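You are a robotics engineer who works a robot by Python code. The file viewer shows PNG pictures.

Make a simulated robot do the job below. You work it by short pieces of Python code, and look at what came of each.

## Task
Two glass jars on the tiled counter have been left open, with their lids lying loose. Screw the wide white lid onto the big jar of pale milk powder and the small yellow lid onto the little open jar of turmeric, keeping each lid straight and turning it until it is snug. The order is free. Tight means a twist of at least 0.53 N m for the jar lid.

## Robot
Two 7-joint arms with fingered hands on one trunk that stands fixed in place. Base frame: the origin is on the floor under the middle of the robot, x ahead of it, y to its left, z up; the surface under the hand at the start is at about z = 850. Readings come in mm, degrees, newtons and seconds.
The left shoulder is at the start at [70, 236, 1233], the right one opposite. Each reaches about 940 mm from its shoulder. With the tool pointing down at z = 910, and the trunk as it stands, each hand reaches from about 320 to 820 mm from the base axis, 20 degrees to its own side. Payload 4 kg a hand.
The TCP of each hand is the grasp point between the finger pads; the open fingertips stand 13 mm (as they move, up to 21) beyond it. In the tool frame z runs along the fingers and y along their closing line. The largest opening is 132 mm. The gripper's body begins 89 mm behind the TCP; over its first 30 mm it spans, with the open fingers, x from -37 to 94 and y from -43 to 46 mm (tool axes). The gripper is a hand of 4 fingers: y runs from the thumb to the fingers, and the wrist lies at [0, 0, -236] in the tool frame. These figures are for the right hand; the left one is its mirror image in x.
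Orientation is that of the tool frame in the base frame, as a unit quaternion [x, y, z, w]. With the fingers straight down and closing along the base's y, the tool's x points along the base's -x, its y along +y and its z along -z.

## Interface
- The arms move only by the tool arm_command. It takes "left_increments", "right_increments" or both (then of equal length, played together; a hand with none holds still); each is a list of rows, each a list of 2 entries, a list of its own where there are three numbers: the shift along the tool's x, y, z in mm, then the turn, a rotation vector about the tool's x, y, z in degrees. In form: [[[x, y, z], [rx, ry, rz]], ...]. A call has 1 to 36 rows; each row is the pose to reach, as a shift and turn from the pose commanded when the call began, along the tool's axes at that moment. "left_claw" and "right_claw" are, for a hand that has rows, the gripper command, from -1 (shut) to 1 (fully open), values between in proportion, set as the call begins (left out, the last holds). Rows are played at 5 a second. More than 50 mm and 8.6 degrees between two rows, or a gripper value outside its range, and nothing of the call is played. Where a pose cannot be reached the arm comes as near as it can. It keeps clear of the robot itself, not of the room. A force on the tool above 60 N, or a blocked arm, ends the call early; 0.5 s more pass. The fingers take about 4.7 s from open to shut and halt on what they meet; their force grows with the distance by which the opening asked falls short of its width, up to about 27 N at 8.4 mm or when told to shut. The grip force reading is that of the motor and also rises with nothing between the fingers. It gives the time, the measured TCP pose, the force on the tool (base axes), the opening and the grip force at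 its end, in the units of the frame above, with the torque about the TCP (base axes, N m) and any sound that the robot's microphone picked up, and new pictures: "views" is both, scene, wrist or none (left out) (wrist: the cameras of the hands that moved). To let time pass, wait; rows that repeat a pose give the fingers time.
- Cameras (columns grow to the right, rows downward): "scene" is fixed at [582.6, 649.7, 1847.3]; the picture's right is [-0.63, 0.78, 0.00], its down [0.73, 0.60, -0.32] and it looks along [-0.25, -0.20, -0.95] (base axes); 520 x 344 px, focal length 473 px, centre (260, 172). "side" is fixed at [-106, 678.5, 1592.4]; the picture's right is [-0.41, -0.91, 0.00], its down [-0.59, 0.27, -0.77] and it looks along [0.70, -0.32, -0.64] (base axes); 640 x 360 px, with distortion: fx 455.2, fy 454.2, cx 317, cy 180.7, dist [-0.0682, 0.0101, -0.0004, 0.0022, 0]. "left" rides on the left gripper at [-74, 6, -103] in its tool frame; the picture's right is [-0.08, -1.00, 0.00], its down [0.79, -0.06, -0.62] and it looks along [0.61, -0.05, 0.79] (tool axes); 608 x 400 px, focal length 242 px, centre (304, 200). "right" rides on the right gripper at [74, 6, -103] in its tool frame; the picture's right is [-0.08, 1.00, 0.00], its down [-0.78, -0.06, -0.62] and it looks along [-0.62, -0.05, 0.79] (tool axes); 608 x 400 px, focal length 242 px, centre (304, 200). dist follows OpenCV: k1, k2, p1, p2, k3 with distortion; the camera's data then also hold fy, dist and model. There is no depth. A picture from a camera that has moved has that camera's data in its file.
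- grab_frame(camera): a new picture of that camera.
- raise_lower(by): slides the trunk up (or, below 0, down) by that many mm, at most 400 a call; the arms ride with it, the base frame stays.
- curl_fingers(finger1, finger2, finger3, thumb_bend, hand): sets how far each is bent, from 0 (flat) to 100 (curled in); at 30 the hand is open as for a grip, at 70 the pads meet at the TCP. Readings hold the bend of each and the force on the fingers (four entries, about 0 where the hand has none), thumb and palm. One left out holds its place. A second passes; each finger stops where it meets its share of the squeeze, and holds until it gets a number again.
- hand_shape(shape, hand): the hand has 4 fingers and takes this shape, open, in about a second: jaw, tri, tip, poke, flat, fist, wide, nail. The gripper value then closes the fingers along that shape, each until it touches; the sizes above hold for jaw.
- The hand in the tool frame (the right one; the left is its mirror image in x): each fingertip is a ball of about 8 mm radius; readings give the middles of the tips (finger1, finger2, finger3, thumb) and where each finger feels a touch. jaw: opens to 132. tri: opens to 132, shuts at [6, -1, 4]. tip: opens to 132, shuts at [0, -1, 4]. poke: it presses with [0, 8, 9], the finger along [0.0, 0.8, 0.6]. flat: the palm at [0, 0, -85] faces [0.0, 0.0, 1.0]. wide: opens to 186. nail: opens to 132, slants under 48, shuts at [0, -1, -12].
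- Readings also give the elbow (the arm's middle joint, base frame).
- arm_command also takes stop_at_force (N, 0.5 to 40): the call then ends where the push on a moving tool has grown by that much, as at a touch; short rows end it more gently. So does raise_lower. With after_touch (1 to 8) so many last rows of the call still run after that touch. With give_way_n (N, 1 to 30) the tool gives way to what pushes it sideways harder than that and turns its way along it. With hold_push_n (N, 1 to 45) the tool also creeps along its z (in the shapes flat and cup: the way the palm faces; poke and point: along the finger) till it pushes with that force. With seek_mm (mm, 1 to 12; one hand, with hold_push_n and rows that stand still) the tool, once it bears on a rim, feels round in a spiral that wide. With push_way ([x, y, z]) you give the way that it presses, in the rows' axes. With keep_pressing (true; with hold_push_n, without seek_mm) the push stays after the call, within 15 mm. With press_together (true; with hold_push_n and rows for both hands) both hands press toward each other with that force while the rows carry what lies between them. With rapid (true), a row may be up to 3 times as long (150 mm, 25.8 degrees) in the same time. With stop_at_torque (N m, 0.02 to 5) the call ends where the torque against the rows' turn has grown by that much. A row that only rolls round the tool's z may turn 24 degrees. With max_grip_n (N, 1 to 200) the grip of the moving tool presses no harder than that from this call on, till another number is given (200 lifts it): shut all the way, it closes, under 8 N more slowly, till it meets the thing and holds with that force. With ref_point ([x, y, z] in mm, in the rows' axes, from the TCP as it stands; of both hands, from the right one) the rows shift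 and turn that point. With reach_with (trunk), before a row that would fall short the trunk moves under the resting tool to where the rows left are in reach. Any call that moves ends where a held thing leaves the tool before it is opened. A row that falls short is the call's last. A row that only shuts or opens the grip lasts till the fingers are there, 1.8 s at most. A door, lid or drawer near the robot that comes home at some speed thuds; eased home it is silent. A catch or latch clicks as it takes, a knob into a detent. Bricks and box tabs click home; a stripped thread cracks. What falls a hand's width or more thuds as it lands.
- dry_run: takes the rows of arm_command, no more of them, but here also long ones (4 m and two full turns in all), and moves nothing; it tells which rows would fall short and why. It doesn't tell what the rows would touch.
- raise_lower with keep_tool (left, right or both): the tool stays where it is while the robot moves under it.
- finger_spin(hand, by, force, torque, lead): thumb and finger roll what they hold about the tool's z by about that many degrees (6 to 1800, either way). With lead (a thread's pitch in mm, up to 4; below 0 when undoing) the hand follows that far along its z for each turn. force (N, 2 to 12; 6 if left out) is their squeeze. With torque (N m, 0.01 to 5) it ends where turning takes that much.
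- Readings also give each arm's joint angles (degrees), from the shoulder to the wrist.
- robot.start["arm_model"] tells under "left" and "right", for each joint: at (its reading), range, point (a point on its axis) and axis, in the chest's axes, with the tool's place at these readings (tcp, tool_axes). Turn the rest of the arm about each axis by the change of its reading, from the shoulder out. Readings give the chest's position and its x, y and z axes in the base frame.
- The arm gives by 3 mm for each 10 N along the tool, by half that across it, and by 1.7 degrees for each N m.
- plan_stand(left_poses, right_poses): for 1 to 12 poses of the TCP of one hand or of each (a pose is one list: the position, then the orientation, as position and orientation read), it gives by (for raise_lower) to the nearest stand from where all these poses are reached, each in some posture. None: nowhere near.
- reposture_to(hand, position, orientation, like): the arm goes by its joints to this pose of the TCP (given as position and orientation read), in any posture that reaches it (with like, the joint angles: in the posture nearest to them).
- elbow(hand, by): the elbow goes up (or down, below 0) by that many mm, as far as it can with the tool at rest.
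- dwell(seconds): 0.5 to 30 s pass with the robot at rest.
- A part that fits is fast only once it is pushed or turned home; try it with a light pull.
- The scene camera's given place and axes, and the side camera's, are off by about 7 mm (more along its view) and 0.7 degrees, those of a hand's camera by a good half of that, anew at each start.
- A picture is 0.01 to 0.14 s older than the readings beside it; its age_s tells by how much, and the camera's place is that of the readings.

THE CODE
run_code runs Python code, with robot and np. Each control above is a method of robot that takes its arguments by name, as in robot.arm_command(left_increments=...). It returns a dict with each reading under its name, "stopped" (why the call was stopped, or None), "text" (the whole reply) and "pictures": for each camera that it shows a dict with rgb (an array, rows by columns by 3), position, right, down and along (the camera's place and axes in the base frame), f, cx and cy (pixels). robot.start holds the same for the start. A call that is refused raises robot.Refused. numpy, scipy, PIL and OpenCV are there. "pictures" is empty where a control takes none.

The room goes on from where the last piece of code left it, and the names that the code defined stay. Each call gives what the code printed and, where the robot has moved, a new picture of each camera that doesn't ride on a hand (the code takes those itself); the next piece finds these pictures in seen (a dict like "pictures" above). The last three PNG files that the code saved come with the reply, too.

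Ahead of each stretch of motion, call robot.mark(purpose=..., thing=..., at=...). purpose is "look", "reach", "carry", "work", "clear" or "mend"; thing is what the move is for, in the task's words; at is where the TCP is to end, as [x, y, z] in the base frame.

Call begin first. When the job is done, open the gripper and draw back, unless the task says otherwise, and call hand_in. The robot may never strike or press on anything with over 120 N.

Request:
begin()

```text
The code runs in /workdir/runs/start0.
t: 0.0
left_position: [376.7, 459.3, 1176.3]
left_orientation: [-0.001, 1.0, 0.0, -0.001]
left_wrist_force: [0.9, 0.1, 0.0]
left_moment: [0.02, 0.0, -0.03]
left_grip_width: 132.0
left_grasp_force: 0.0
left_shape: jaw
left_bend: [30.0, 30.0, 30.0, 30.0]
left_finger forces: [0.0, 0.0, 0.0, 0.0, 0.1, 0.0]
left_fingertips: [[-22.7, 74.2, 4.6], [0.3, 73.5, 5.6], [23.4, 74.2, 4.6], [0.0, -75.4, 4.4]]
left_joint angles: [6.9, 142.5, -2.7, 114.2, -68.4, 49.0, -150.6]
left_elbow: [69.9, 450.1, 1509.0]
right_position: [558.1, 47.0, 1148.4]
right_orientation: [0.001, 1.0, 0.0, -0.001]
right_wrist_force: [-0.6, -0.7, 0.2]
right_moment: [0.0, 0.02, 0.0]
right_grip_width: 132.0
right_grasp_force: 0.0
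right_shape: jaw
right_bend: [30.0, 30.0, 30.0, 30.0]
right_finger forces: [0.1, 0.2, 0.0, 0.1, 0.1, 0.1]
right_fingertips: [[22.8, 74.4, 5.0], [0.6, 74.5, 4.6], [-22.4, 73.3, 4.5], [-0.1, -74.8, 4.1]]
right_joint angles: [129.2, -7.5, -114.8, 63.2, -83.7, 47.6, 64.5]
right_elbow: [340.6, -162.0, 1438.8]
trunk travel left (down, up): [-712.0, 228.0]
chest position: [2.0, 1.5, 1232.3]
chest axes: [[1.0, 0.0002, -0.0029], [-0.0002, 1.0, -0.0019], [0.0029, 0.0019, 1.0]]
at 0 s; pictures: scene, side
```

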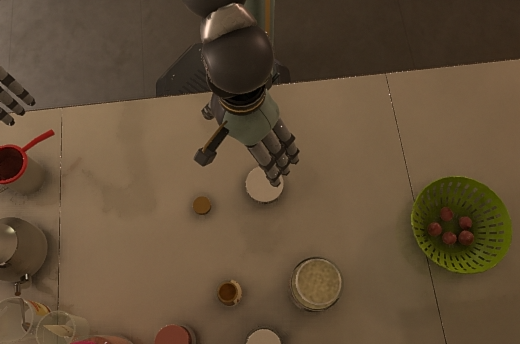

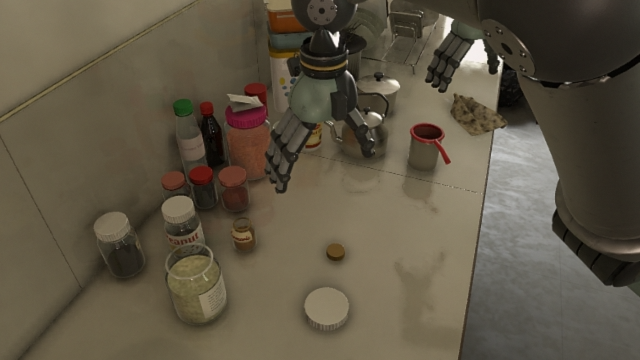

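```python
from PIL import Image
import os, json
print(os.getcwd())
print(robot.start.keys())
for k,v in robot.start.items():
    if k not in ('pictures','text'): print(k, v)
P0={}
for c in ['scene','side','left','right']:
    r=robot.grab_frame(camera=c)
    p=r['pictures'][c]; P0[c]=p
    print(c,{k:(v if k!='rgb' else v.shape) for k,v in p.items()})
def save(p,name,s=2,box=None):
    im=Image.fromarray(np.asarray(p['rgb'] if isinstance(p,dict) else p).astype(np.uint8))
    if box: im=im.crop(box)
    im=im.resize((int(im.width*s),int(im.height*s)),Image.BICUBIC)
    im.save(name)
save(P0['scene'],'scene.png',3);save(P0['left'],'left.png',2);save(P0['right'],'right.png',2);
```

```text
/workdir/runs/start0
dict_keys(['stopped', 'text', 't', 'left_position', 'left_orientation', 'left_wrist_force', 'left_moment', 'left_grip_width', 'left_grasp_force', 'left_shape', 'left_bend', 'left_finger forces', 'left_fingertips', 'left_joint angles', 'left_elbow', 'right_position', 'right_orientation', 'right_wrist_force', 'right_moment', 'right_grip_width', 'right_grasp_force', 'right_shape', 'right_bend', 'right_finger forces', 'right_fingertips', 'right_joint angles', 'right_elbow', 'trunk travel left (down, up)', 'chest position', 'chest axes', 'pictures', 'arm_model'])
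stopped None
t 0.0
left_position [376.7, 459.3, 1176.3]
left_orientation [-0.001, 1.0, 0.0, -0.001]
left_wrist_force [0.9, 0.1, 0.0]
left_moment [0.02, 0.0, -0.03]
left_grip_width 132.0
left_grasp_force 0.0
left_shape jaw
left_bend [30.0, 30.0, 30.0, 30.0]
left_finger forces [0.0, 0.0, 0.0, 0.0, 0.1, 0.0]
left_fingertips [[-22.7, 74.2, 4.6], [0.3, 73.5, 5.6], [23.4, 74.2, 4.6], [0.0, -75.4, 4.4]]
left_joint angles [6.9, 142.5, -2.7, 114.2, -68.4, 49.0, -150.6]
left_elbow [69.9, 450.1, 1509.0]
right_position [558.1, 47.0, 1148.4]
right_orientation [0.001, 1.0, 0.0, -0.001]
right_wrist_force [-0.6, -0.7, 0.2]
right_moment [0.0, 0.02, 0.0]
right_grip_width 132.0
right_grasp_force 0.0
right_shape jaw
right_bend [30.0, 30.0, 30.0, 30.0]
right_finger forces [0.1, 0.2, 0.0, 0.1, 0.1, 0.1]
right_fingertips [[22.8, 74.4, 5.0], [0.6, 74.5, 4.6], [-22.4, 73.3, 4.5], [-0.1, -74.8, 4.1]]
right_joint angles [129.2, -7.5, -114.8, 63.2, -83.7, 47.6, 64.5]
right_elbow [340.6, -162.0, 1438.8]
trunk travel left (down, up) [-712.0, 228.0]
chest position [2.0, 1.5, 1232.3]
chest axes [[1.0, 0.0002, -0.0029], [-0.0002, 1.0, -0.0019], [0.0029, 0.0019, 1.0]]
arm_model {'left': {'at': [6.88, 142.54, -2.74, 114.2, -68.4, 49.01, -150.57], 'range': [[-66.0, 170.0], [-23.0, 147.0], [-147.0, 147.0], [2.0, 144.0], [-84.0, 84.0], [-115.0, 115.0], [-172.0, 172.0]], 'point': [[66.5, 159.9, 0.8], [66.5, 233.2, 0.9], [56.3, 296.4, 83.1], [63.9, 445.1, 277.9], [339.3, 402.9, 235.0], [368.7, 454.7, 183.9], [368.9, 454.9, 128.9]], 'axis': [[0.0, -1.0, -0.0019], [0.9925, -0.0002, 0.1226], [0.0973, -0.6067, -0.789], [0.0271, 0.794, -0.6073], [-0.319, -0.5689, -0.758], [-0.8709, 0.4915, -0.0023], [-0.0044, -0.0031, 1.0]], 'slides': [False, False, False, False, False, False, False], 'tcp': [369.7, 455.4, -52.5],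 'tool_axes': [[-1.0, 0.0001, -0.0044], [0.0, 1.0, 0.0031], [0.0044, 0.0031, -1.0]]}, 'right': {'at': [129.17, -7.48, -114.78, 63.15, -83.66, 47.59, 64.49], 'range': [[-66.0, 170.0], [-23.0, 147.0], [-147.0, 147.0], [2.0, 144.0], [-84.0, 84.0], [-115.0, 115.0], [-172.0, 172.0]], 'point': [[66.5, -164.6, 0.2], [66.5, -237.8, 0.0], [146.4, -224.4, 65.5], [338.3, -164.7, 205.9], [497.9, 67.6, 209.4], [550.5, 42.8, 156.6], [550.7, 42.9, 101.6]], 'axis': [[0.0, -1.0, -0.0019], [0.6338, 0.0015, -0.7735], [0.7669, 0.129, 0.6287], [-0.6176, 0.4143, 0.6685], [0.6056, -0.2918, 0.7404], [0.4305, 0.9026, 0.0036], [0.0044, 0.002, -1.0]], 'slides': [False, False, False, False, False, False, False], 'tcp': [551.5, 43.2, -79.7], 'tool_axes': [[-1.0, -0.0001, -0.0044], [-0.0002, 1.0, 0.002], [0.0044, 0.002, -1.0]]}}
scene {'position': array([ 582.6,  649.7, 1847.3]), 'right': array([-0.6319,  0.7751,  0.    ]), 'down': array([ 0.7349,  0.5991, -0.3178]), 'along': array([-0.2463, -0.2008, -0.9481]), 'f': 472.6, 'cx': 260.0, 'cy': 172.0, 'age_s': 0.113, 'rgb': (344, 520, 3)}
side {'position': array([-106. ,  678.5, 1592.4]), 'right': array([-0.412 , -0.9112,  0.    ]), 'down': array([-0.5865,  0.2652, -0.7653]), 'along': array([ 0.6973, -0.3153, -0.6437]), 'f': 455.2, 'cx': 317.0, 'cy': 180.7, 'fy': 454.2, 'dist': array([-0.0682,  0.0101, -0.0004,  0.0022,  0.    ]), 'model': 'radial', 'age_s': 0.125, 'rgb': (360, 640, 3)}
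left {'position': array([ 450.3,  465.3, 1278.7]), 'right': array([ 7.75e-02, -9.97e-01, -2.00e-04]), 'down': array([-0.7841, -0.0612,  0.6176]), 'along': array([-0.6157, -0.0477, -0.7865]), 'f': 241.5, 'cx': 304.0, 'cy': 200.0, 'age_s': 0.11, 'rgb': (400, 608, 3)}
right {'position': array([ 484.1,   53.8, 1251.7]), 'right': array([ 0.0771,  0.997 , -0.0023]), 'down': array([ 0.7853, -0.0593,  0.6162]), 'along': array([ 0.6142, -0.0494, -0.7876]), 'f': 241.5, 'cx': 304.0, 'cy': 200.0, 'age_s': 0.121, 'rgb': (400, 608, 3)}
at 0 s; pictures: scene.png, left.png, right.png
```

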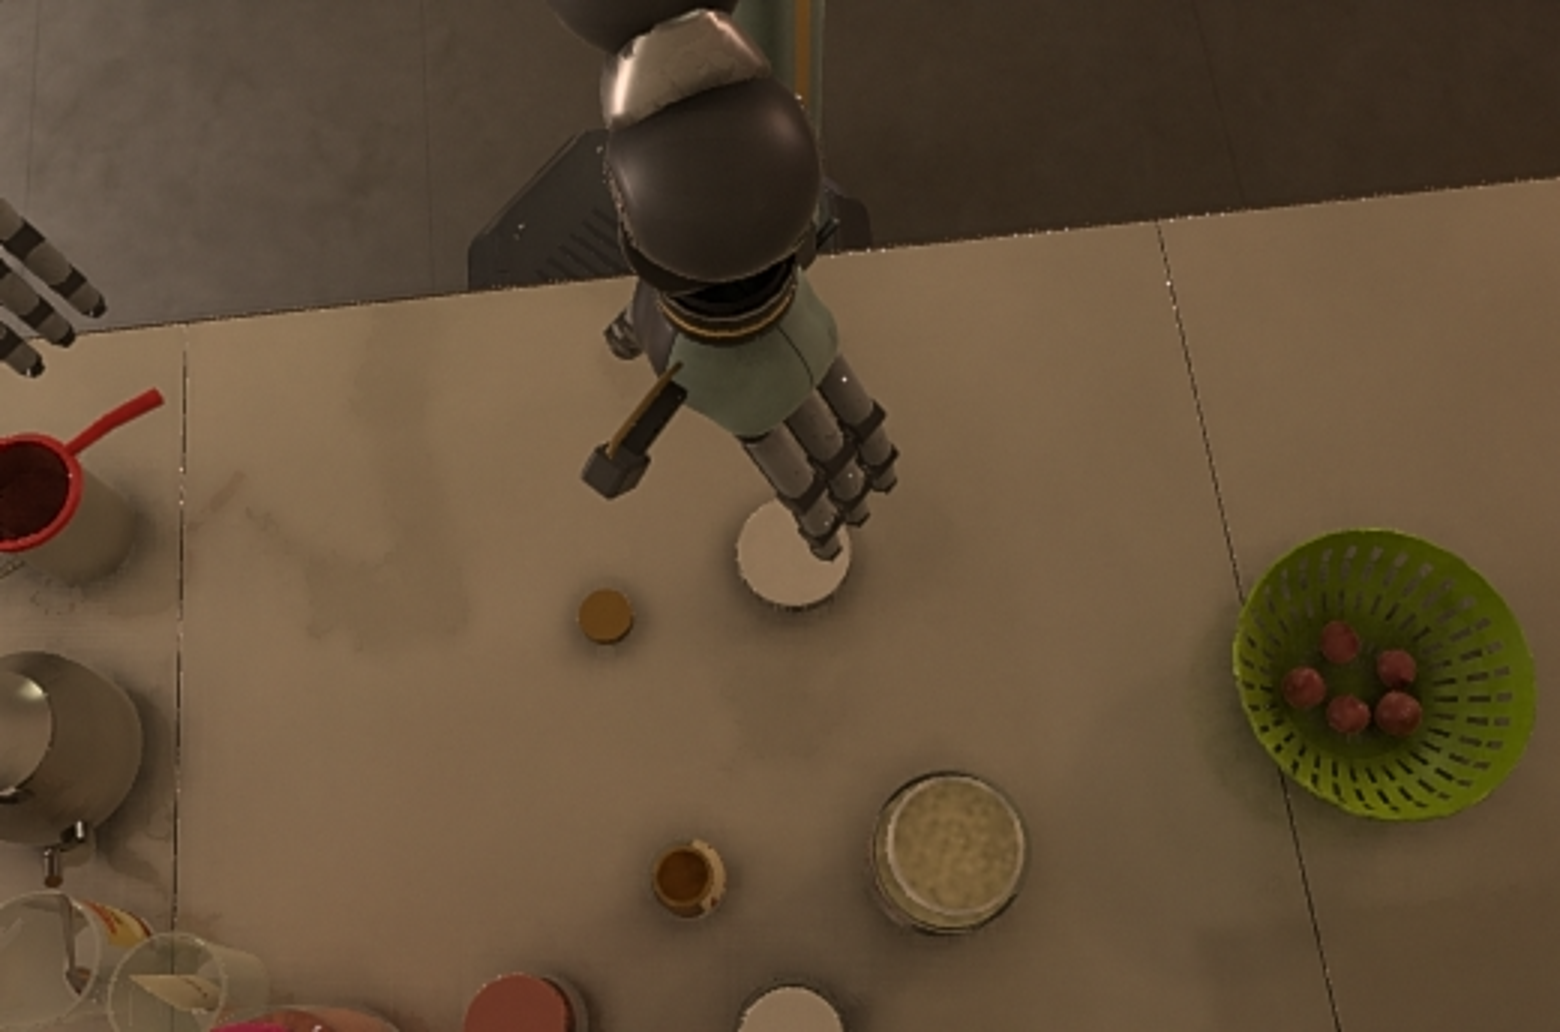

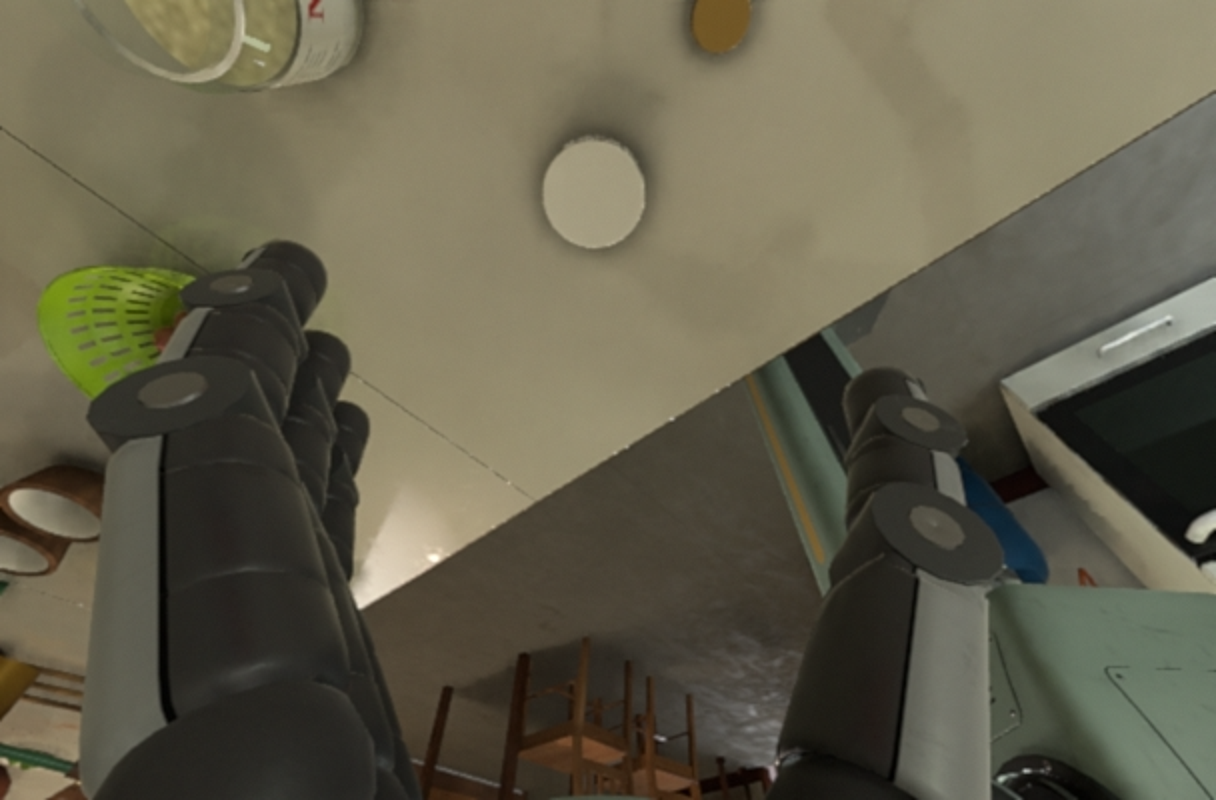

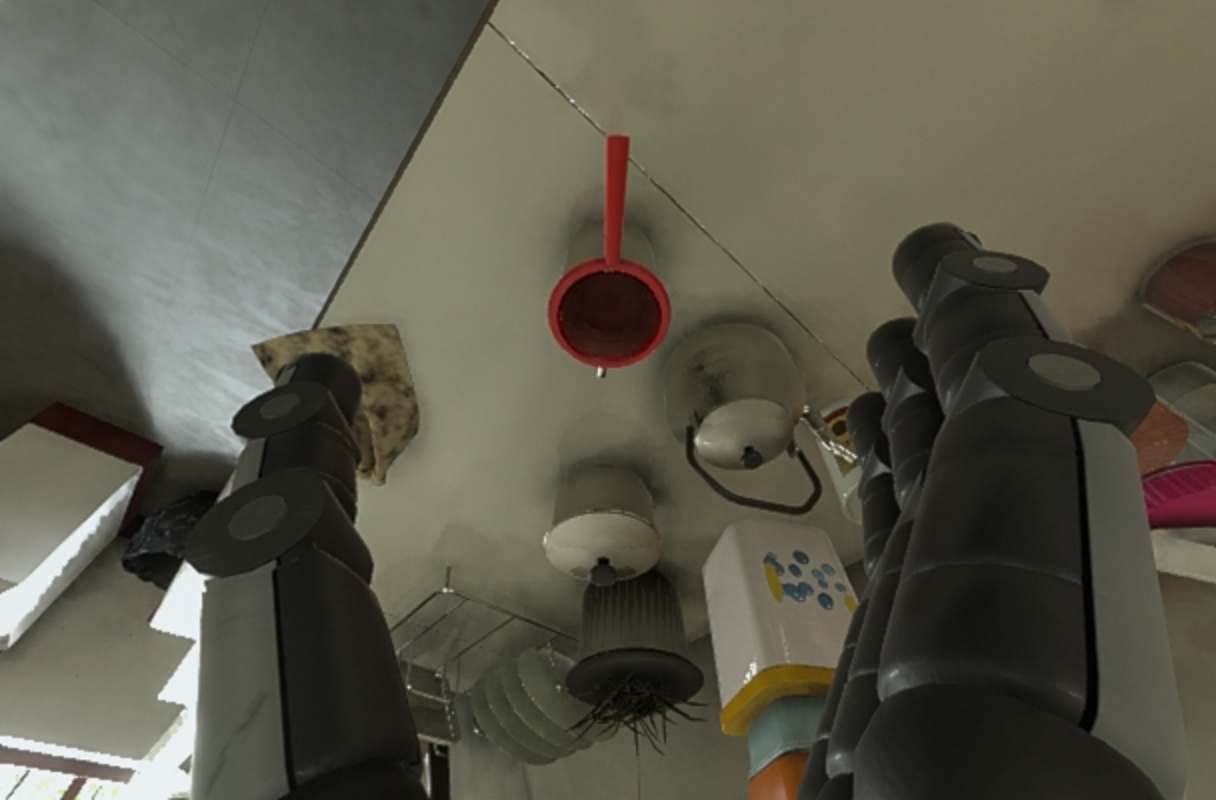

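```python
import cv2
from scipy.spatial.transform import Rotation as Rot
def ray(p,u,v):
    f=p['f'];fy=p.get('fy',f)
    if 'dist' in p and p['dist'] is not None:
        K=np.array([[f,0,p['cx']],[0,fy,p['cy']],[0,0,1]])
        x,y=cv2.undistortPoints(np.array([[[u,v]]],float),K,np.array(p['dist']))[0,0]
    else: x,y=(u-p['cx'])/f,(v-p['cy'])/fy
    d=np.array(p['along'])+x*np.array(p['right'])+y*np.array(p['down'])
    return np.array(p['position'],float),d/np.linalg.norm(d)
def hit(p,u,v,z):
    o,d=ray(p,u,v);return o+d*(z-o[2])/d[2]
def proj(p,X):
    X=np.atleast_2d(np.array(X,float))-p['position']
    z=X@p['along'];x=X@p['right']/z;y=X@p['down']/z
    if 'dist' in p and p['dist'] is not None:
        k1,k2,p1,p2,k3=p['dist'];r2=x*x+y*y;s=1+k1*r2+k2*r2**2+k3*r2**3
        x,y=x*s+2*p1*x*y+p2*(r2+2*x*x),y*s+p1*(r2+2*y*y)+2*p2*x*y
    return np.stack([p['cx']+p['f']*x,p['cy']+p.get('fy',p['f'])*y],1)
def tri(obs):
    A=np.zeros((3,3));b=np.zeros(3);R=[]
    for p,u,v in obs:
        o,d=ray(p,u,v);M=np.eye(3)-np.outer(d,d);A+=M;b+=M@o;R.append((o,M))
    X=np.linalg.solve(A,b)
    return X,[round(float(np.linalg.norm(M@(X-o))),1) for o,M in R]
save(P0['side'],'a.png',6,(140,180,380,350))
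save(P0['scene'],'b.png',7,(180,155,360,344))
save(P0['left'],'c.png',4,(20,0,400,140))
```

```text
at 0 s; pictures: a.png, b.png, c.png
```

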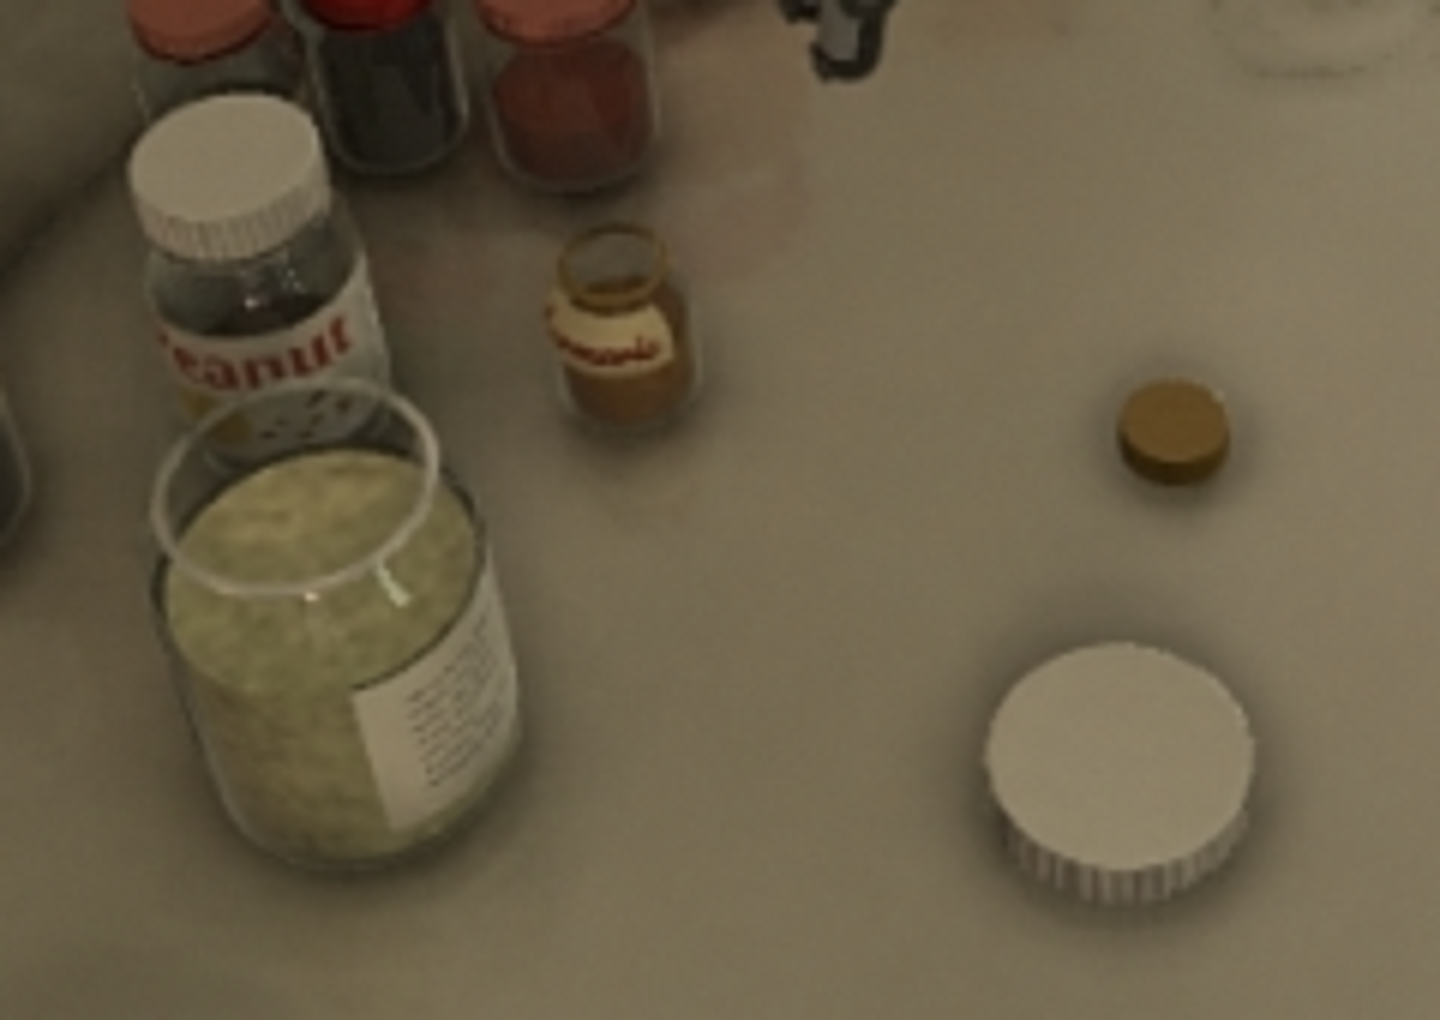

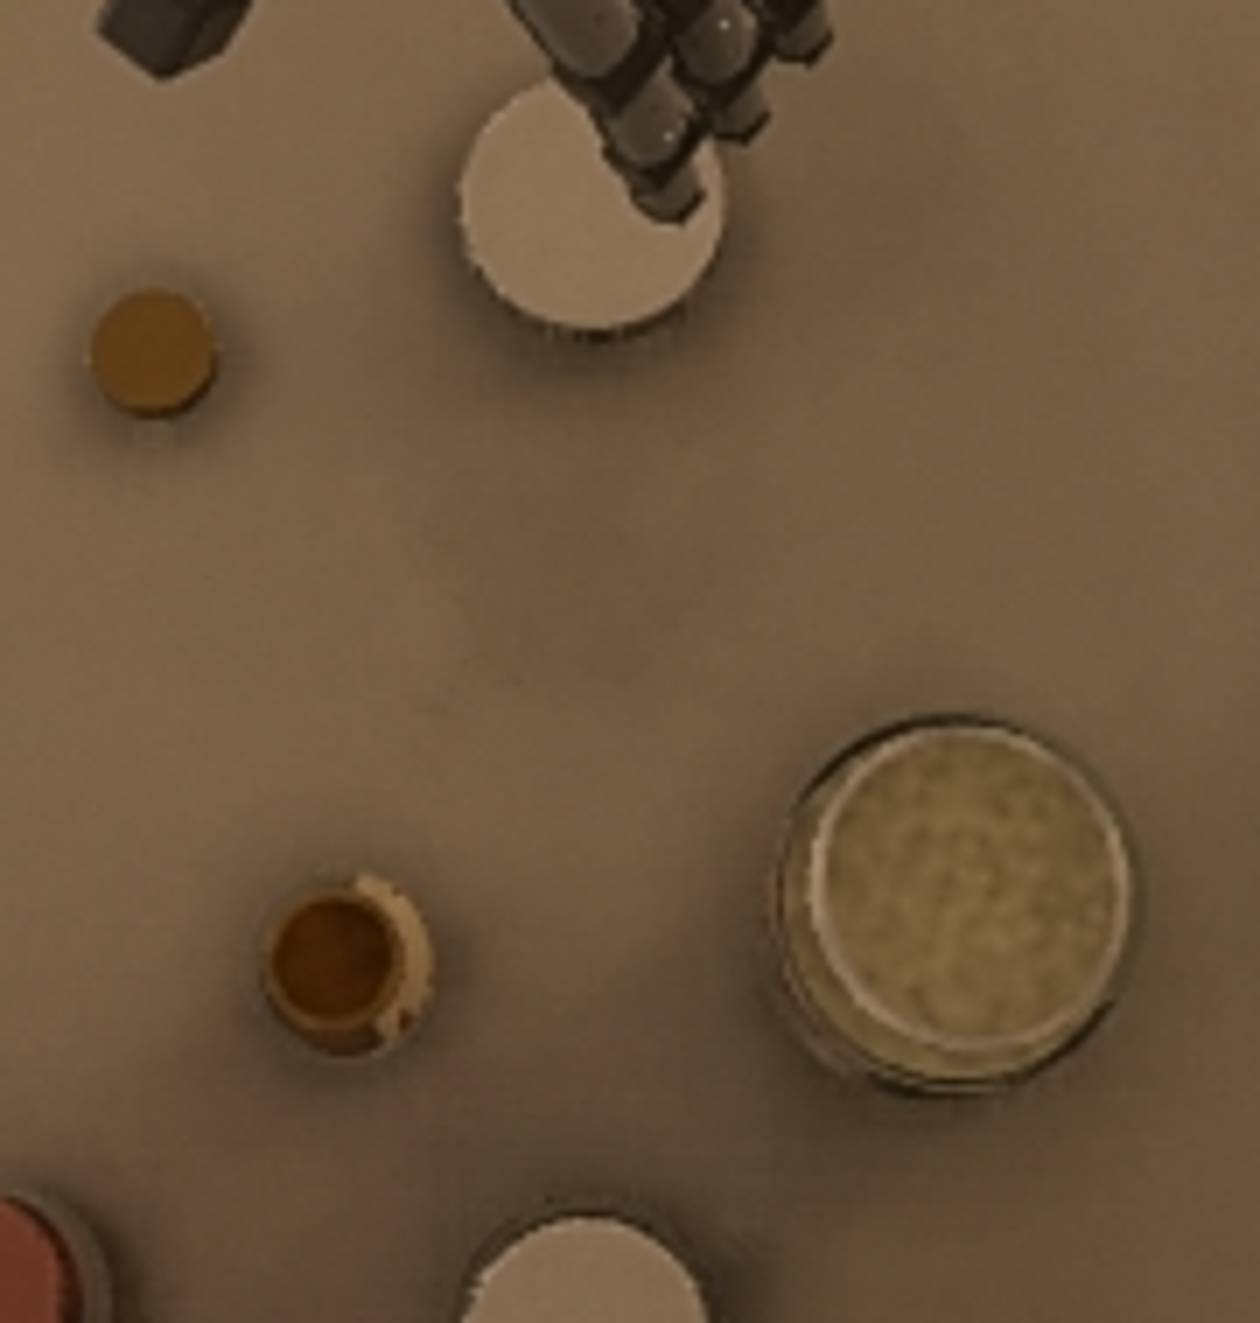

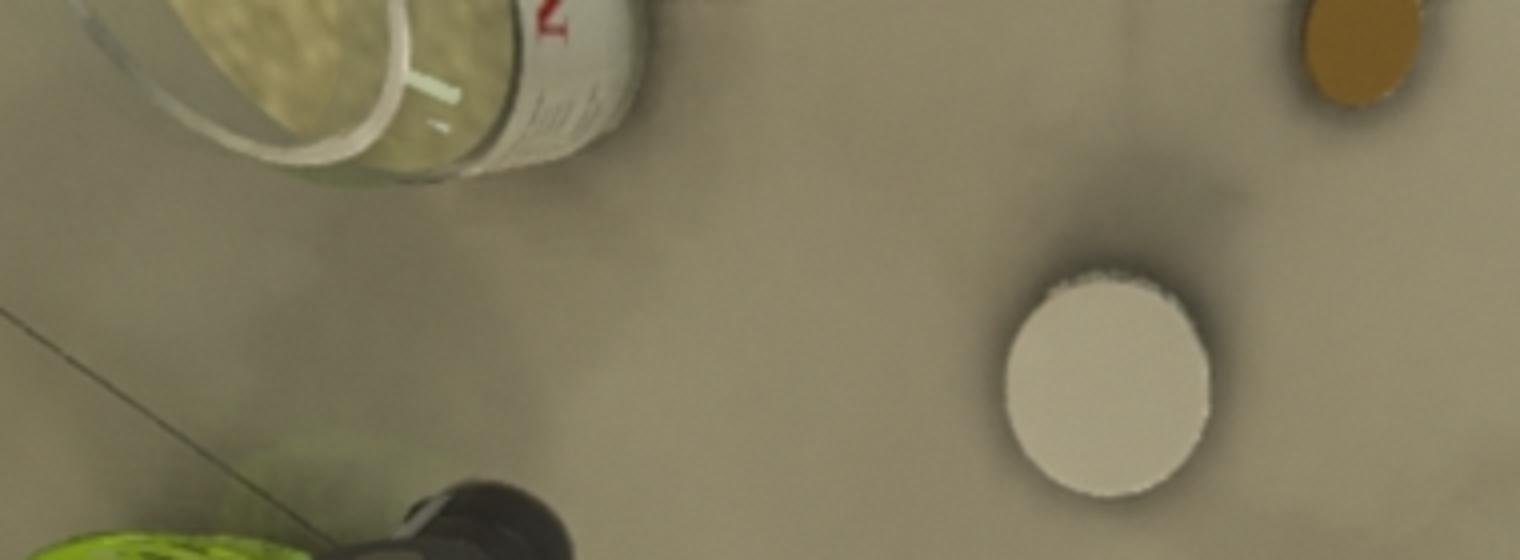

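```python
S,D,L,Rr=P0['scene'],P0['side'],P0['left'],P0['right']
fa=lambda u,v:(D,140+u/6,180+v/6)
fb=lambda u,v:(S,180+u/7,155+v/7)
fc=lambda u,v:(L,20+u/4,v/4)
print('white',tri([fa(1120,756),fb(593,202),fc(1108,388)]),tri([fa(1120,756),fb(593,202)]))
print('yellow',tri([fa(1174,423),fb(153,350),fc(1363,38)]),tri([fa(1174,423),fb(153,350)]))
print('big rim',tri([fa(296,488),fb(970,888)]))
print('small rim',tri([fa(613,264),fb(334,958)]))
print('peanut',tri([fa(227,159),fb(586,1340)]))
for nm,f,a,b,z in [('white',fa,(988,756),(1253,756),872),('white',fb,(462,202),(725,202),872),('white',fc,(1006,388),(1210,388),872),
  ('yel',fa,(1119,423),(1229,423),865),('yel',fb,(91,350),(215,350),865),('bigrim',fb,(810,888),(1131,888),990),('bigbody',fb,(770,905),(1146,905),950),('srim',fb,(266,958),(402,958),920),('sbody',fb,(260,968),(438,968),900)]:
    A=hit(*f(*a),z);B=hit(*f(*b),z);print(nm,((A+B)/2).round(1),np.linalg.norm(A-B).round(1))
# counter edge
for u,v in [(0,113),(62,108),(386,73),(519,59)]: print('edge',hit(S,u,v,850).round())
print('basket',hit(S,461,225,900).round(), 'mug',hit(D,427,133,940).round())
print('wall base',hit(D,0,358,850).round(),hit(D,83,290,850).round(),hit(D,160,210,850).round())
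save(P0['side'],'a.png',2.5)
```

```text
white (array([340.13220917, 464.41542568, 868.19401475]), [6.8, 3.8, 3.8]) (array([341.03647019, 461.73795827, 864.78842549]), [5.0, 5.0])
yellow (array([459.80409202, 386.48635322, 861.36528719]), [6.9, 5.8, 3.4]) (array([462.04288318, 384.51546725, 858.96835408]), [6.0, 6.0])
big rim (array([451.69412352, 674.96046522, 978.44185733]), [4.1, 4.1])
small rim (array([566.84393317, 551.64151976, 912.20222868]), [5.5, 5.5])
peanut (array([598.630864  , 666.35097509, 980.05422653]), [4.9, 4.9])
white [336.5 458.7 872. ] 82.1
white [343.6 468.2 872. ] 81.1
white [340.5 468.1 872. ] 81.8
yel [457.7 380.6 865. ] 38.5
yel [463.9 392.2 865. ] 37.9
bigrim [453.5 678.8 990. ] 81.4
bigbody [453.1 680.2 950. ] 99.6
srim [567.5 557.9 920. ] 37.1
sbody [566.6 560.9 900. ] 49.5
edge [ 593. -121.  850.]
edge [493. -19. 850.]
edge [-61. 514. 850.]
edge [-296.  742.  850.]
basket [166. 838. 900.] mug [658.  25. 940.]
wall base [ 482. 1036.  850.] [581. 885. 850.] [753. 700. 850.]
at 0 s; pictures: a.png
```

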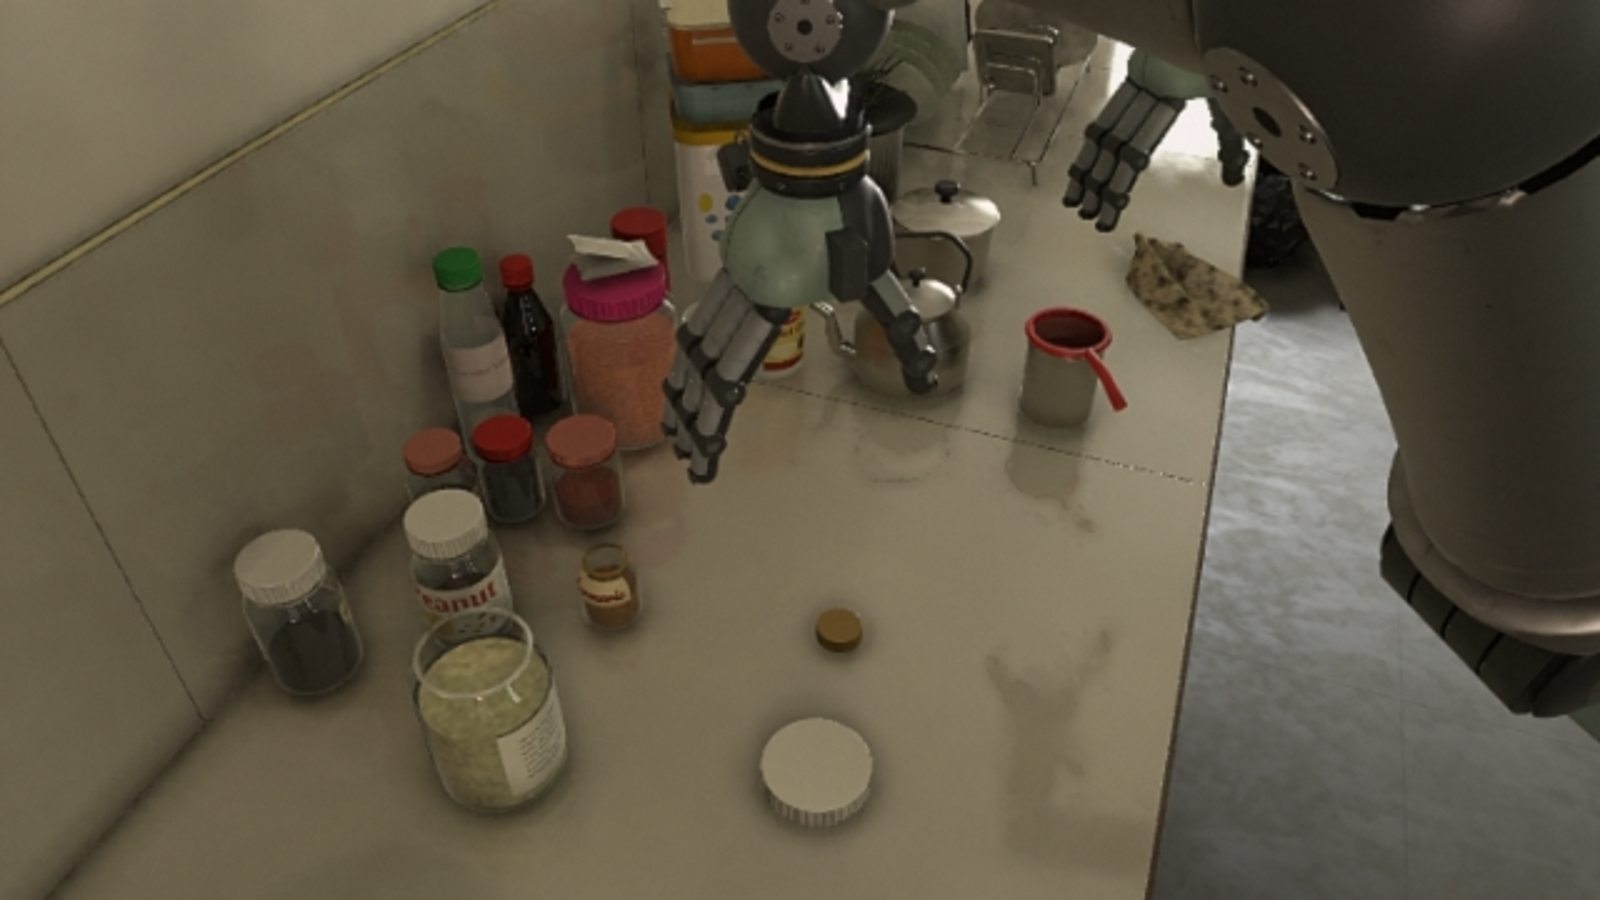

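```python
AM=robot.start['arm_model']
def fk(hand,q,chest=None,full=False):
    m=AM[hand];T=np.eye(4);pts=[]
    for i in range(7):
        a=np.array(m['axis'][i]);a/=np.linalg.norm(a);p=np.array(m['point'][i])
        pts.append(T[:3,:3]@p+T[:3,3])
        R=Rot.from_rotvec(a*np.radians(q[i]-m['at'][i])).as_matrix()
        M=np.eye(4);M[:3,:3]=R;M[:3,3]=p-R@p;T=T@M
    pos=T[:3,:3]@np.array(m['tcp'])+T[:3,3];Rt=T[:3,:3]@np.array(m['tool_axes']).T
    C=np.array(robot.start['chest axes']).T;c=np.array(robot.start['chest position'] if chest is None else chest)
    if full: return C@pos+c,C@Rt,np.array(pts)@C.T+c
    return C@pos+c,C@Rt
print(fk('left',AM['left']['at'],full=True));print(fk('right',AM['right']['at'],full=True))
def Rdown(yaw): return Rot.from_euler('z',yaw,degrees=True)*Rot.from_quat([0,1,0,0])
def Rside(az,tilt,roll=0):
    a,t=np.radians([az,tilt]);z=np.array([np.cos(a)*np.cos(t),np.sin(a)*np.cos(t),-np.sin(t)])
    y=np.array([np.sin(a),-np.cos(a),0]);x=np.cross(y,z)
    return Rot.from_matrix(np.stack([x,y,z],1))*Rot.from_euler('z',roll,degrees=True)
az=np.degrees(np.arctan2(555+236,567-68.5));print(az)
dv=np.array([np.cos(np.radians(az)),np.sin(np.radians(az)),0])
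for back in [0,12,20,30,45,60]:
  for tilt in [8,14,25]:
    p=np.array([567,555,884])-dv*back
    try:
        r=robot.plan_stand(right_poses=[list(map(float,p))+list(map(float,Rside(az,tilt).as_quat()))])
        print(back,tilt,r['text'][:200])
    except Exception as e: print(back,tilt,e)
```

```text
(array([ 371.45667,  456.87419, 1177.86261]), array([[-1.00001278e+00, -1.91010000e-04,  1.49938000e-03],
       [-1.08360000e-04,  1.00000589e+00,  1.20088000e-03],
       [-1.50019000e-03,  1.20000000e-03, -1.00001865e+00]]), array([[  68.47034,  161.41482, 1232.60334],
       [  68.45597,  234.71501, 1232.56407],
       [  58.48171,  298.06915, 1314.67357],
       [  66.61689,  447.14079, 1509.169  ],
       [ 341.90092,  404.91436, 1465.55052],
       [ 371.14237,  456.62315, 1414.26684],
       [ 371.18283,  456.71869, 1359.26588]]))
(array([ 553.26023,   44.65887, 1150.91857]), array([[-1.00001274e+00, -3.94200000e-04,  1.49960000e-03],
       [-3.08360000e-04,  1.00000376e+00,  1.00880000e-04],
       [-1.49981000e-03,  1.00580000e-04, -1.00001656e+00]]), array([[  68.5335 , -163.08632, 1232.61989],
       [  68.54756, -236.2867 , 1232.55897],
       [ 148.63483, -222.74627, 1297.8018 ],
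       [ 340.93005, -162.74113, 1437.53186],
       [ 500.49374,   69.59744, 1440.12765],
       [ 552.94558,   44.70764, 1387.22223],
       [ 552.98606,   44.70318, 1332.22146]]))
57.780257979806734
0 8 by: None
0 14 by: None
0 25 by: None
12 8 by: None
12 14 by: None
12 25 by: None
20 8 by: None
20 14 by: None
20 25 by: None
30 8 by: None
30 14 by: None
30 25 by: None
45 8 by: None
45 14 by: None
45 25 by: None
60 8 by: None
60 14 by: None
60 25 by: None
at 0 s; pictures: scene, side
```

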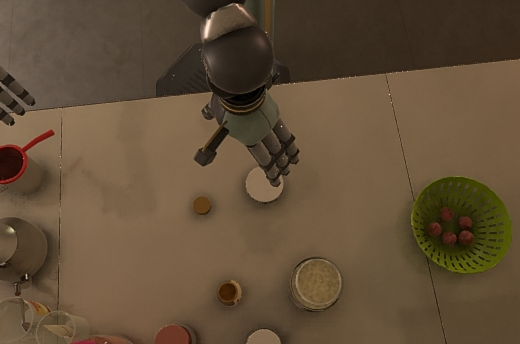

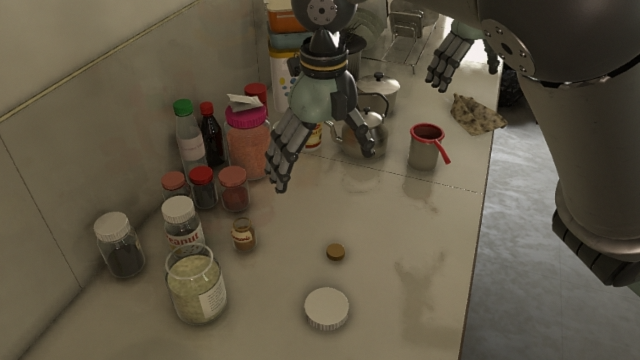

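```python
from scipy.optimize import least_squares
import time
CH=np.array(robot.start['chest position'])
OFF={'left':np.array([5.2,2.4,-1.6]),'right':np.array([4.8,2.3,-2.5])}
def ik(hand,pos,R,q0,dz=0,margin=2,w=0.002):
    rg=np.array(AM[hand]['range']);lo,hi=rg[:,0]+margin,rg[:,1]-margin
    q0=np.clip(np.array(q0,float),lo+1e-3,hi-1e-3);Rm=R.as_matrix()
    def f(q):
        p,Rq=fk(hand,q,CH+[0,0,dz])
        return np.r_[p+OFF[hand]-pos,np.degrees(Rot.from_matrix(Rq@Rm.T).as_rotvec())*4,w*(q-q0)]
    s=least_squares(f,q0,bounds=(lo,hi),max_nfev=60)
    return s.x,np.linalg.norm(s.fun[:6])
t0=time.time()
for xy in [(567,555),(530,490),(500,440),(460,390),(420,400),(400,450),(450,330),(450,270)]:
  for azz in [60,80,100]:
    p=np.array([*xy,890.])
    r=robot.plan_stand(right_poses=[list(map(float,p))+list(map(float,Rside(azz,20).as_quat()))])
    q,e=ik('right',p,Rside(azz,20),[60,-15,-60,50,0,0,0],-100)
    print(xy,azz,r['text'][:60],q.round(),round(e,1))
print(time.time()-t0)
```

```text
(567, 555) 60 by: None [ 66. -21. -89.  58.  -5. -19. 161.] 89.9
(567, 555) 80 by: None [ 70. -21. -90.  53. -10.  -1. 160.] 88.2
(567, 555) 100 by: None [ 74. -21. -94.  48. -12.  16. 159.] 109.5
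(530, 490) 60 by: None [ 65. -21. -89.  63.  -7. -27. 161.] 22.4
(530, 490) 80 by: None [ 71. -21. -91.  53. -14.  -0. 161.] 18.0
(530, 490) 100 by: None [ 77. -21. -97.  46. -13.  23. 162.] 44.3
(500, 440) 60 by: -200.0 [ 37. -21. -64.  75.  -7. -40. 119.] 0.0
(500, 440) 80 by: -200.0 [ 44. -21. -52.  65. -37. -23. 121.] 0.0
(500, 440) 100 by: -200.0 [ 73. -21. -83.  43. -31.  25. 145.] 0.0
(460, 390) 60 by: -100.0 [ 16. -21. -54.  92.  -5. -48.  93.] 0.0
(460, 390) 80 by: -100.0 [ 26. -21. -39.  82. -46. -38. 111.] 0.0
(460, 390) 100 by: -200.0 [ 45. -21. -37.  60. -65. -16. 113.] 0.0
(420, 400) 60 by: 0.0 [ 12. -21. -61.  94.   3. -49.  89.] 0.0
(420, 400) 80 by: -100.0 [ 22. -21. -44.  88. -42. -41. 110.] 0.0
(420, 400) 100 by: -200.0 [ 40. -21. -40.  68. -64. -20. 116.] 0.0
(400, 450) 60 by: -100.0 [ 30. -21. -75.  86.   7. -48. 112.] 0.0
(400, 450) 80 by: -200.0 [ 31. -21. -57.  81. -32. -36. 118.] 0.0
(400, 450) 100 by: -200.0 [ 49. -21. -58.  64. -49.  -9. 125.] 0.0
(450, 330) 60 by: 0.0 [  2. -21. -46. 104. -11. -53.  82.] 0.0
(450, 330) 80 by: 0.0 [ 21. -16. -35.  94. -56. -40. 116.] 0.0
(450, 330) 100 by: -100.0 [ 40. -13. -36.  75. -71. -17. 119.] 0.0
(450, 270) 60 by: 0.0 [ -3. -19. -37. 113. -25. -56.  88.] 0.0
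(450, 270) 80 by: 0.0 [ 21.  -9. -31. 102. -64. -37. 125.] 0.0
(450, 270) 100 by: 0.0 [ 39.  -4. -37.  85. -73. -11. 126.] 0.0
6.77961277961731
at 0 s; pictures: scene, side
```

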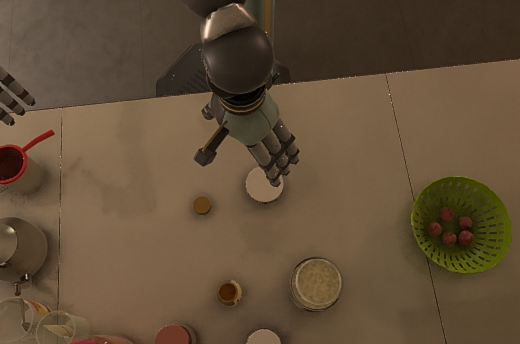

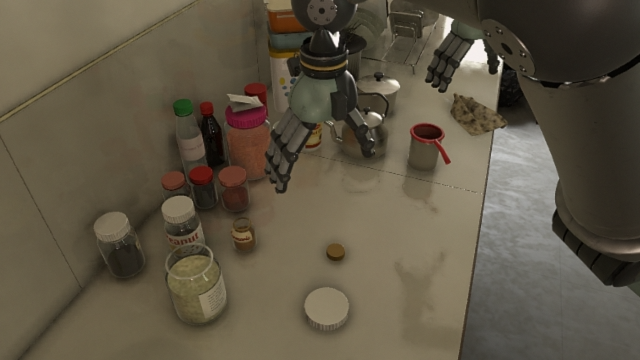

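```python
ST=dict(robot.start); LOG=[]; PICS=[]
def upd(r):
    for k,v in r.items():
        if k not in ('pictures',): ST[k]=v
    LOG.append({k:v for k,v in r.items() if k!='pictures'})
    for c,p in r.get('pictures',{}).items():
        p=dict(p);p['cam']=c
        if c in('left','right'): p['tcp']=np.array(ST[c+'_position']);p['q']=np.array(ST[c+'_orientation'])
        PICS.append(p)
    return r
for c in ('left','right'):
    P0[c]['tcp']=np.array(ST[c+'_position']);P0[c]['q']=np.array(ST[c+'_orientation']);P0[c]['cam']=c
def pose(h): return np.array(ST[h+'_position'],float),Rot.from_quat(ST[h+'_orientation'])
def yaw_of(R):
    y=R.as_matrix()[:,1];return np.degrees(np.arctan2(-y[0],y[1]))
def rows_from(h,Ps,Rs,base=None):
    p0,R0=base or pose(h)
    return [[[float(x) for x in R0.inv().apply(np.array(p)-p0)],[float(x) for x in (R0.inv()*R).as_rotvec(degrees=True)]] for p,R in zip(Ps,Rs)]
def ease(n,k=2):
    v=np.minimum(np.minimum(np.arange(1,n+1),np.arange(n,0,-1)),k+1).astype(float)
    return np.cumsum(v)/v.sum()
def claw(w): return float(np.clip(2*w/132-1,-1,1))
def show(h='left'):
    p,R=pose(h)
    print('t',ST['t'],'stopped',ST.get('stopped'),h,p,'yaw',round(yaw_of(R),1),'zaxis',R.as_matrix()[:,2].round(4))
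    for k in ST:
        if k.startswith(h+'_') and k[len(h)+1:] not in('position','orientation'): print('  ',k,ST[k])
p0,R0=pose('left')
Ps=[[358,463,1070],[340,466,960],[340,466,875],[350,480,1030],[452,677,1030],[452,677,990],[452,677,990],[452,677,990],[452,677,990]]
Ys=[90,175,175,250,335,335,230,120,10]
r=robot.dry_run(left_increments=rows_from('left',Ps,[Rdown(y) for y in Ys]));print(r['text'])
q=AM['left']['at']
for p,y in zip(Ps+[[460,388,875],[567,555,925]],Ys+[100,180]):
    q,e=ik('left',np.array(p),Rdown(y),q);print(p,y,q.round(),round(e,1))
```

```text
left hand would fall short: row 4, 5, 6, 7, 8 (row 4: joint 2, 7 at its end (1 is at the shoulder); short by 40.0 mm and 75.0 degrees; another posture of the arm reaches the last pose; with reach_with the robot looks for a place from which the rows are in reach)
left fingertips at the last pose, as now bent (base frame): [[461.0, 753.0, 986.0], [439.0, 749.0, 986.0], [416.0, 745.0, 986.0], [464.0, 601.0, 987.0]]
[358, 463, 1070] 90 [  8. 126.  -6. 124. -71.  31. -55.] 0.0
[340, 466, 960] 175 [ 11. 109. -17. 128. -75.  12.  30.] 0.0
[340, 466, 875] 175 [  4. 100. -21. 124. -71.  -1.  27.] 0.0
[350, 480, 1030] 250 [ 13. 113.  -8. 123. -82.  21. 101.] 0.0
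[452, 677, 1030] 335 [-32. 121.   9.  66. -75.  35. 147.] 0.0
[452, 677, 990] 335 [-35. 119.  10.  68. -71.  32. 150.] 0.0
[452, 677, 990] 230 [-31. 130. -13.  76. -46.  44.  61.] 0.0
[452, 677, 990] 120 [-34. 141. -30.  80. -15.  50. -29.] 0.0
[452, 677, 990] 10 [ -38.  145.  -37.   80.    1.   50. -129.] 0.0
[460, 388, 875] 100 [-43. 144.   3. 114. -29.  15. -22.] 0.0
[567, 555, 925] 180 [-54. 137.  12.  72. -46.  38.  26.] 0.0
at 0 s; pictures: scene, side
```

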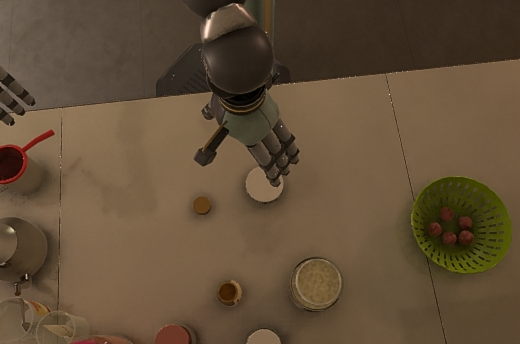

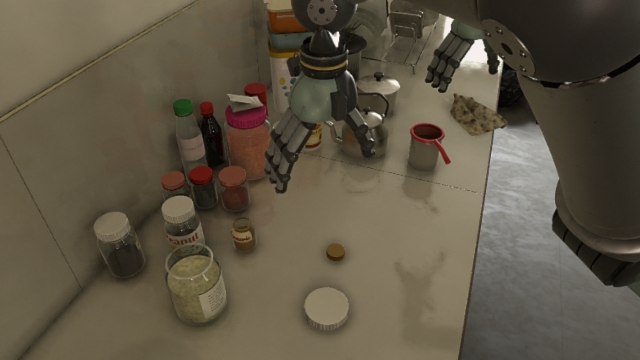

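```python
def rows_from(h,Ps,Rs,base=None):
    p0,R0=base or pose(h);out=[];prev=np.zeros(3)
    for p,R in zip(Ps,Rs):
        v=(R0.inv()*R).as_rotvec(degrees=True);n=np.linalg.norm(v)
        if n>1e-6:
            v=min([v*(n+360*k)/n for k in(-1,0,1)],key=lambda w:np.linalg.norm(w-prev))
        prev=v
        out.append([[float(x) for x in R0.inv().apply(np.array(p)-p0)],[float(x) for x in v]])
    return out
rows=rows_from('left',Ps,[Rdown(y) for y in Ys]);print(np.round([r[1] for r in rows]))
r=robot.dry_run(left_increments=rows);print(r['text'])
```

```text
[[   0.   -0.  -90.]
 [   0.   -0. -175.]
 [   0.   -0. -175.]
 [   0.    0. -250.]
 [   0.    2. -335.]
 [   0.    2. -335.]
 [   0.    0. -230.]
 [   0.   -0. -120.]
 [   0.   -0.  -10.]]
every row is in reach
left fingertips at the last pose, as now bent (base frame): [[461.0, 753.0, 986.0], [439.0, 749.0, 986.0], [416.0, 745.0, 986.0], [464.0, 601.0, 987.0]]
at 0 s; pictures: scene, side
```

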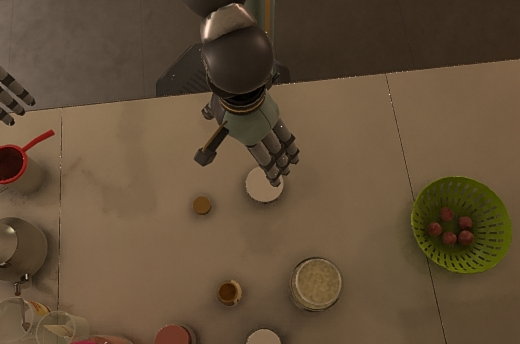

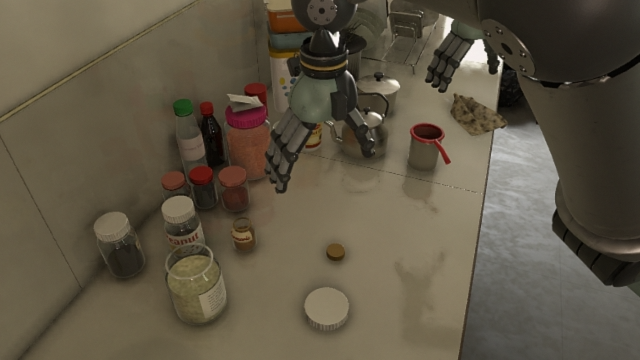

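```python
def go_down(p1,dyaw,w=None,views='both',vmax=40,via=None,h='left',**kw):
    p0,R0=pose(h);y0=yaw_of(R0);p1=np.array(p1,float)
    ctrl=[p0]+[np.array(v,float) for v in (via or [])]+[p1]
    def bez(s):
        c=ctrl
        while len(c)>1: c=[a+(b-a)*s for a,b in zip(c[:-1],c[1:])]
        return c[0]
    for n in range(2,37):
        s=ease(n,1 if n<8 else 2);Ps=[bez(x) for x in s]
        if np.max(np.linalg.norm(np.diff([p0]+Ps,axis=0),axis=1))<=vmax and np.max(np.diff(np.r_[0,s]))*abs(dyaw)<=8.4: break
    Rs=[Rdown(y0+dyaw*x) for x in s]
    a={h+'_increments':rows_from(h,Ps,Rs)}
    if w is not None: a[h+'_claw']=claw(w)
    if views: a['views']=views
    return upd(robot.arm_command(**a,**kw))
robot.mark(purpose='reach',thing='wide white lid',at=[340,466,875])
r=go_down([348,464,1040],125,views='wrist');L1=PICS[-1]
r=go_down([340,466,935],95,w=112,views='wrist');L2=PICS[-1]
show()
save(L1,'a.png',2);save(L2,'b.png',2)
```

```text
t 7.6 stopped None left [338.5 467.7 933. ] yaw -139.8 zaxis [-4.4e-03  5.0e-04 -1.0e+00]
   left_wrist_force [0.1, 0.4, 0.2]
   left_moment [0.02, 0.02, 0.0]
   left_grip_width 111.3
   left_grasp_force 0.1
   left_shape jaw
   left_bend [36.0, 36.0, 36.0, 37.0]
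   left_finger forces [0.0, 0.0, 0.1, 0.0, 0.0, 0.0]
   left_fingertips [[-23.1, 64.4, 5.3], [0.3, 64.3, 4.8], [22.7, 63.9, 4.9], [-0.8, -65.2, 4.3]]
   left_joint angles [5.9, 110.2, -18.0, 127.4, -68.8, 9.0, 75.1]
   left_elbow [86.2, 564.1, 1346.5]
at 8 s; pictures: scene, side, a.png, b.png
```

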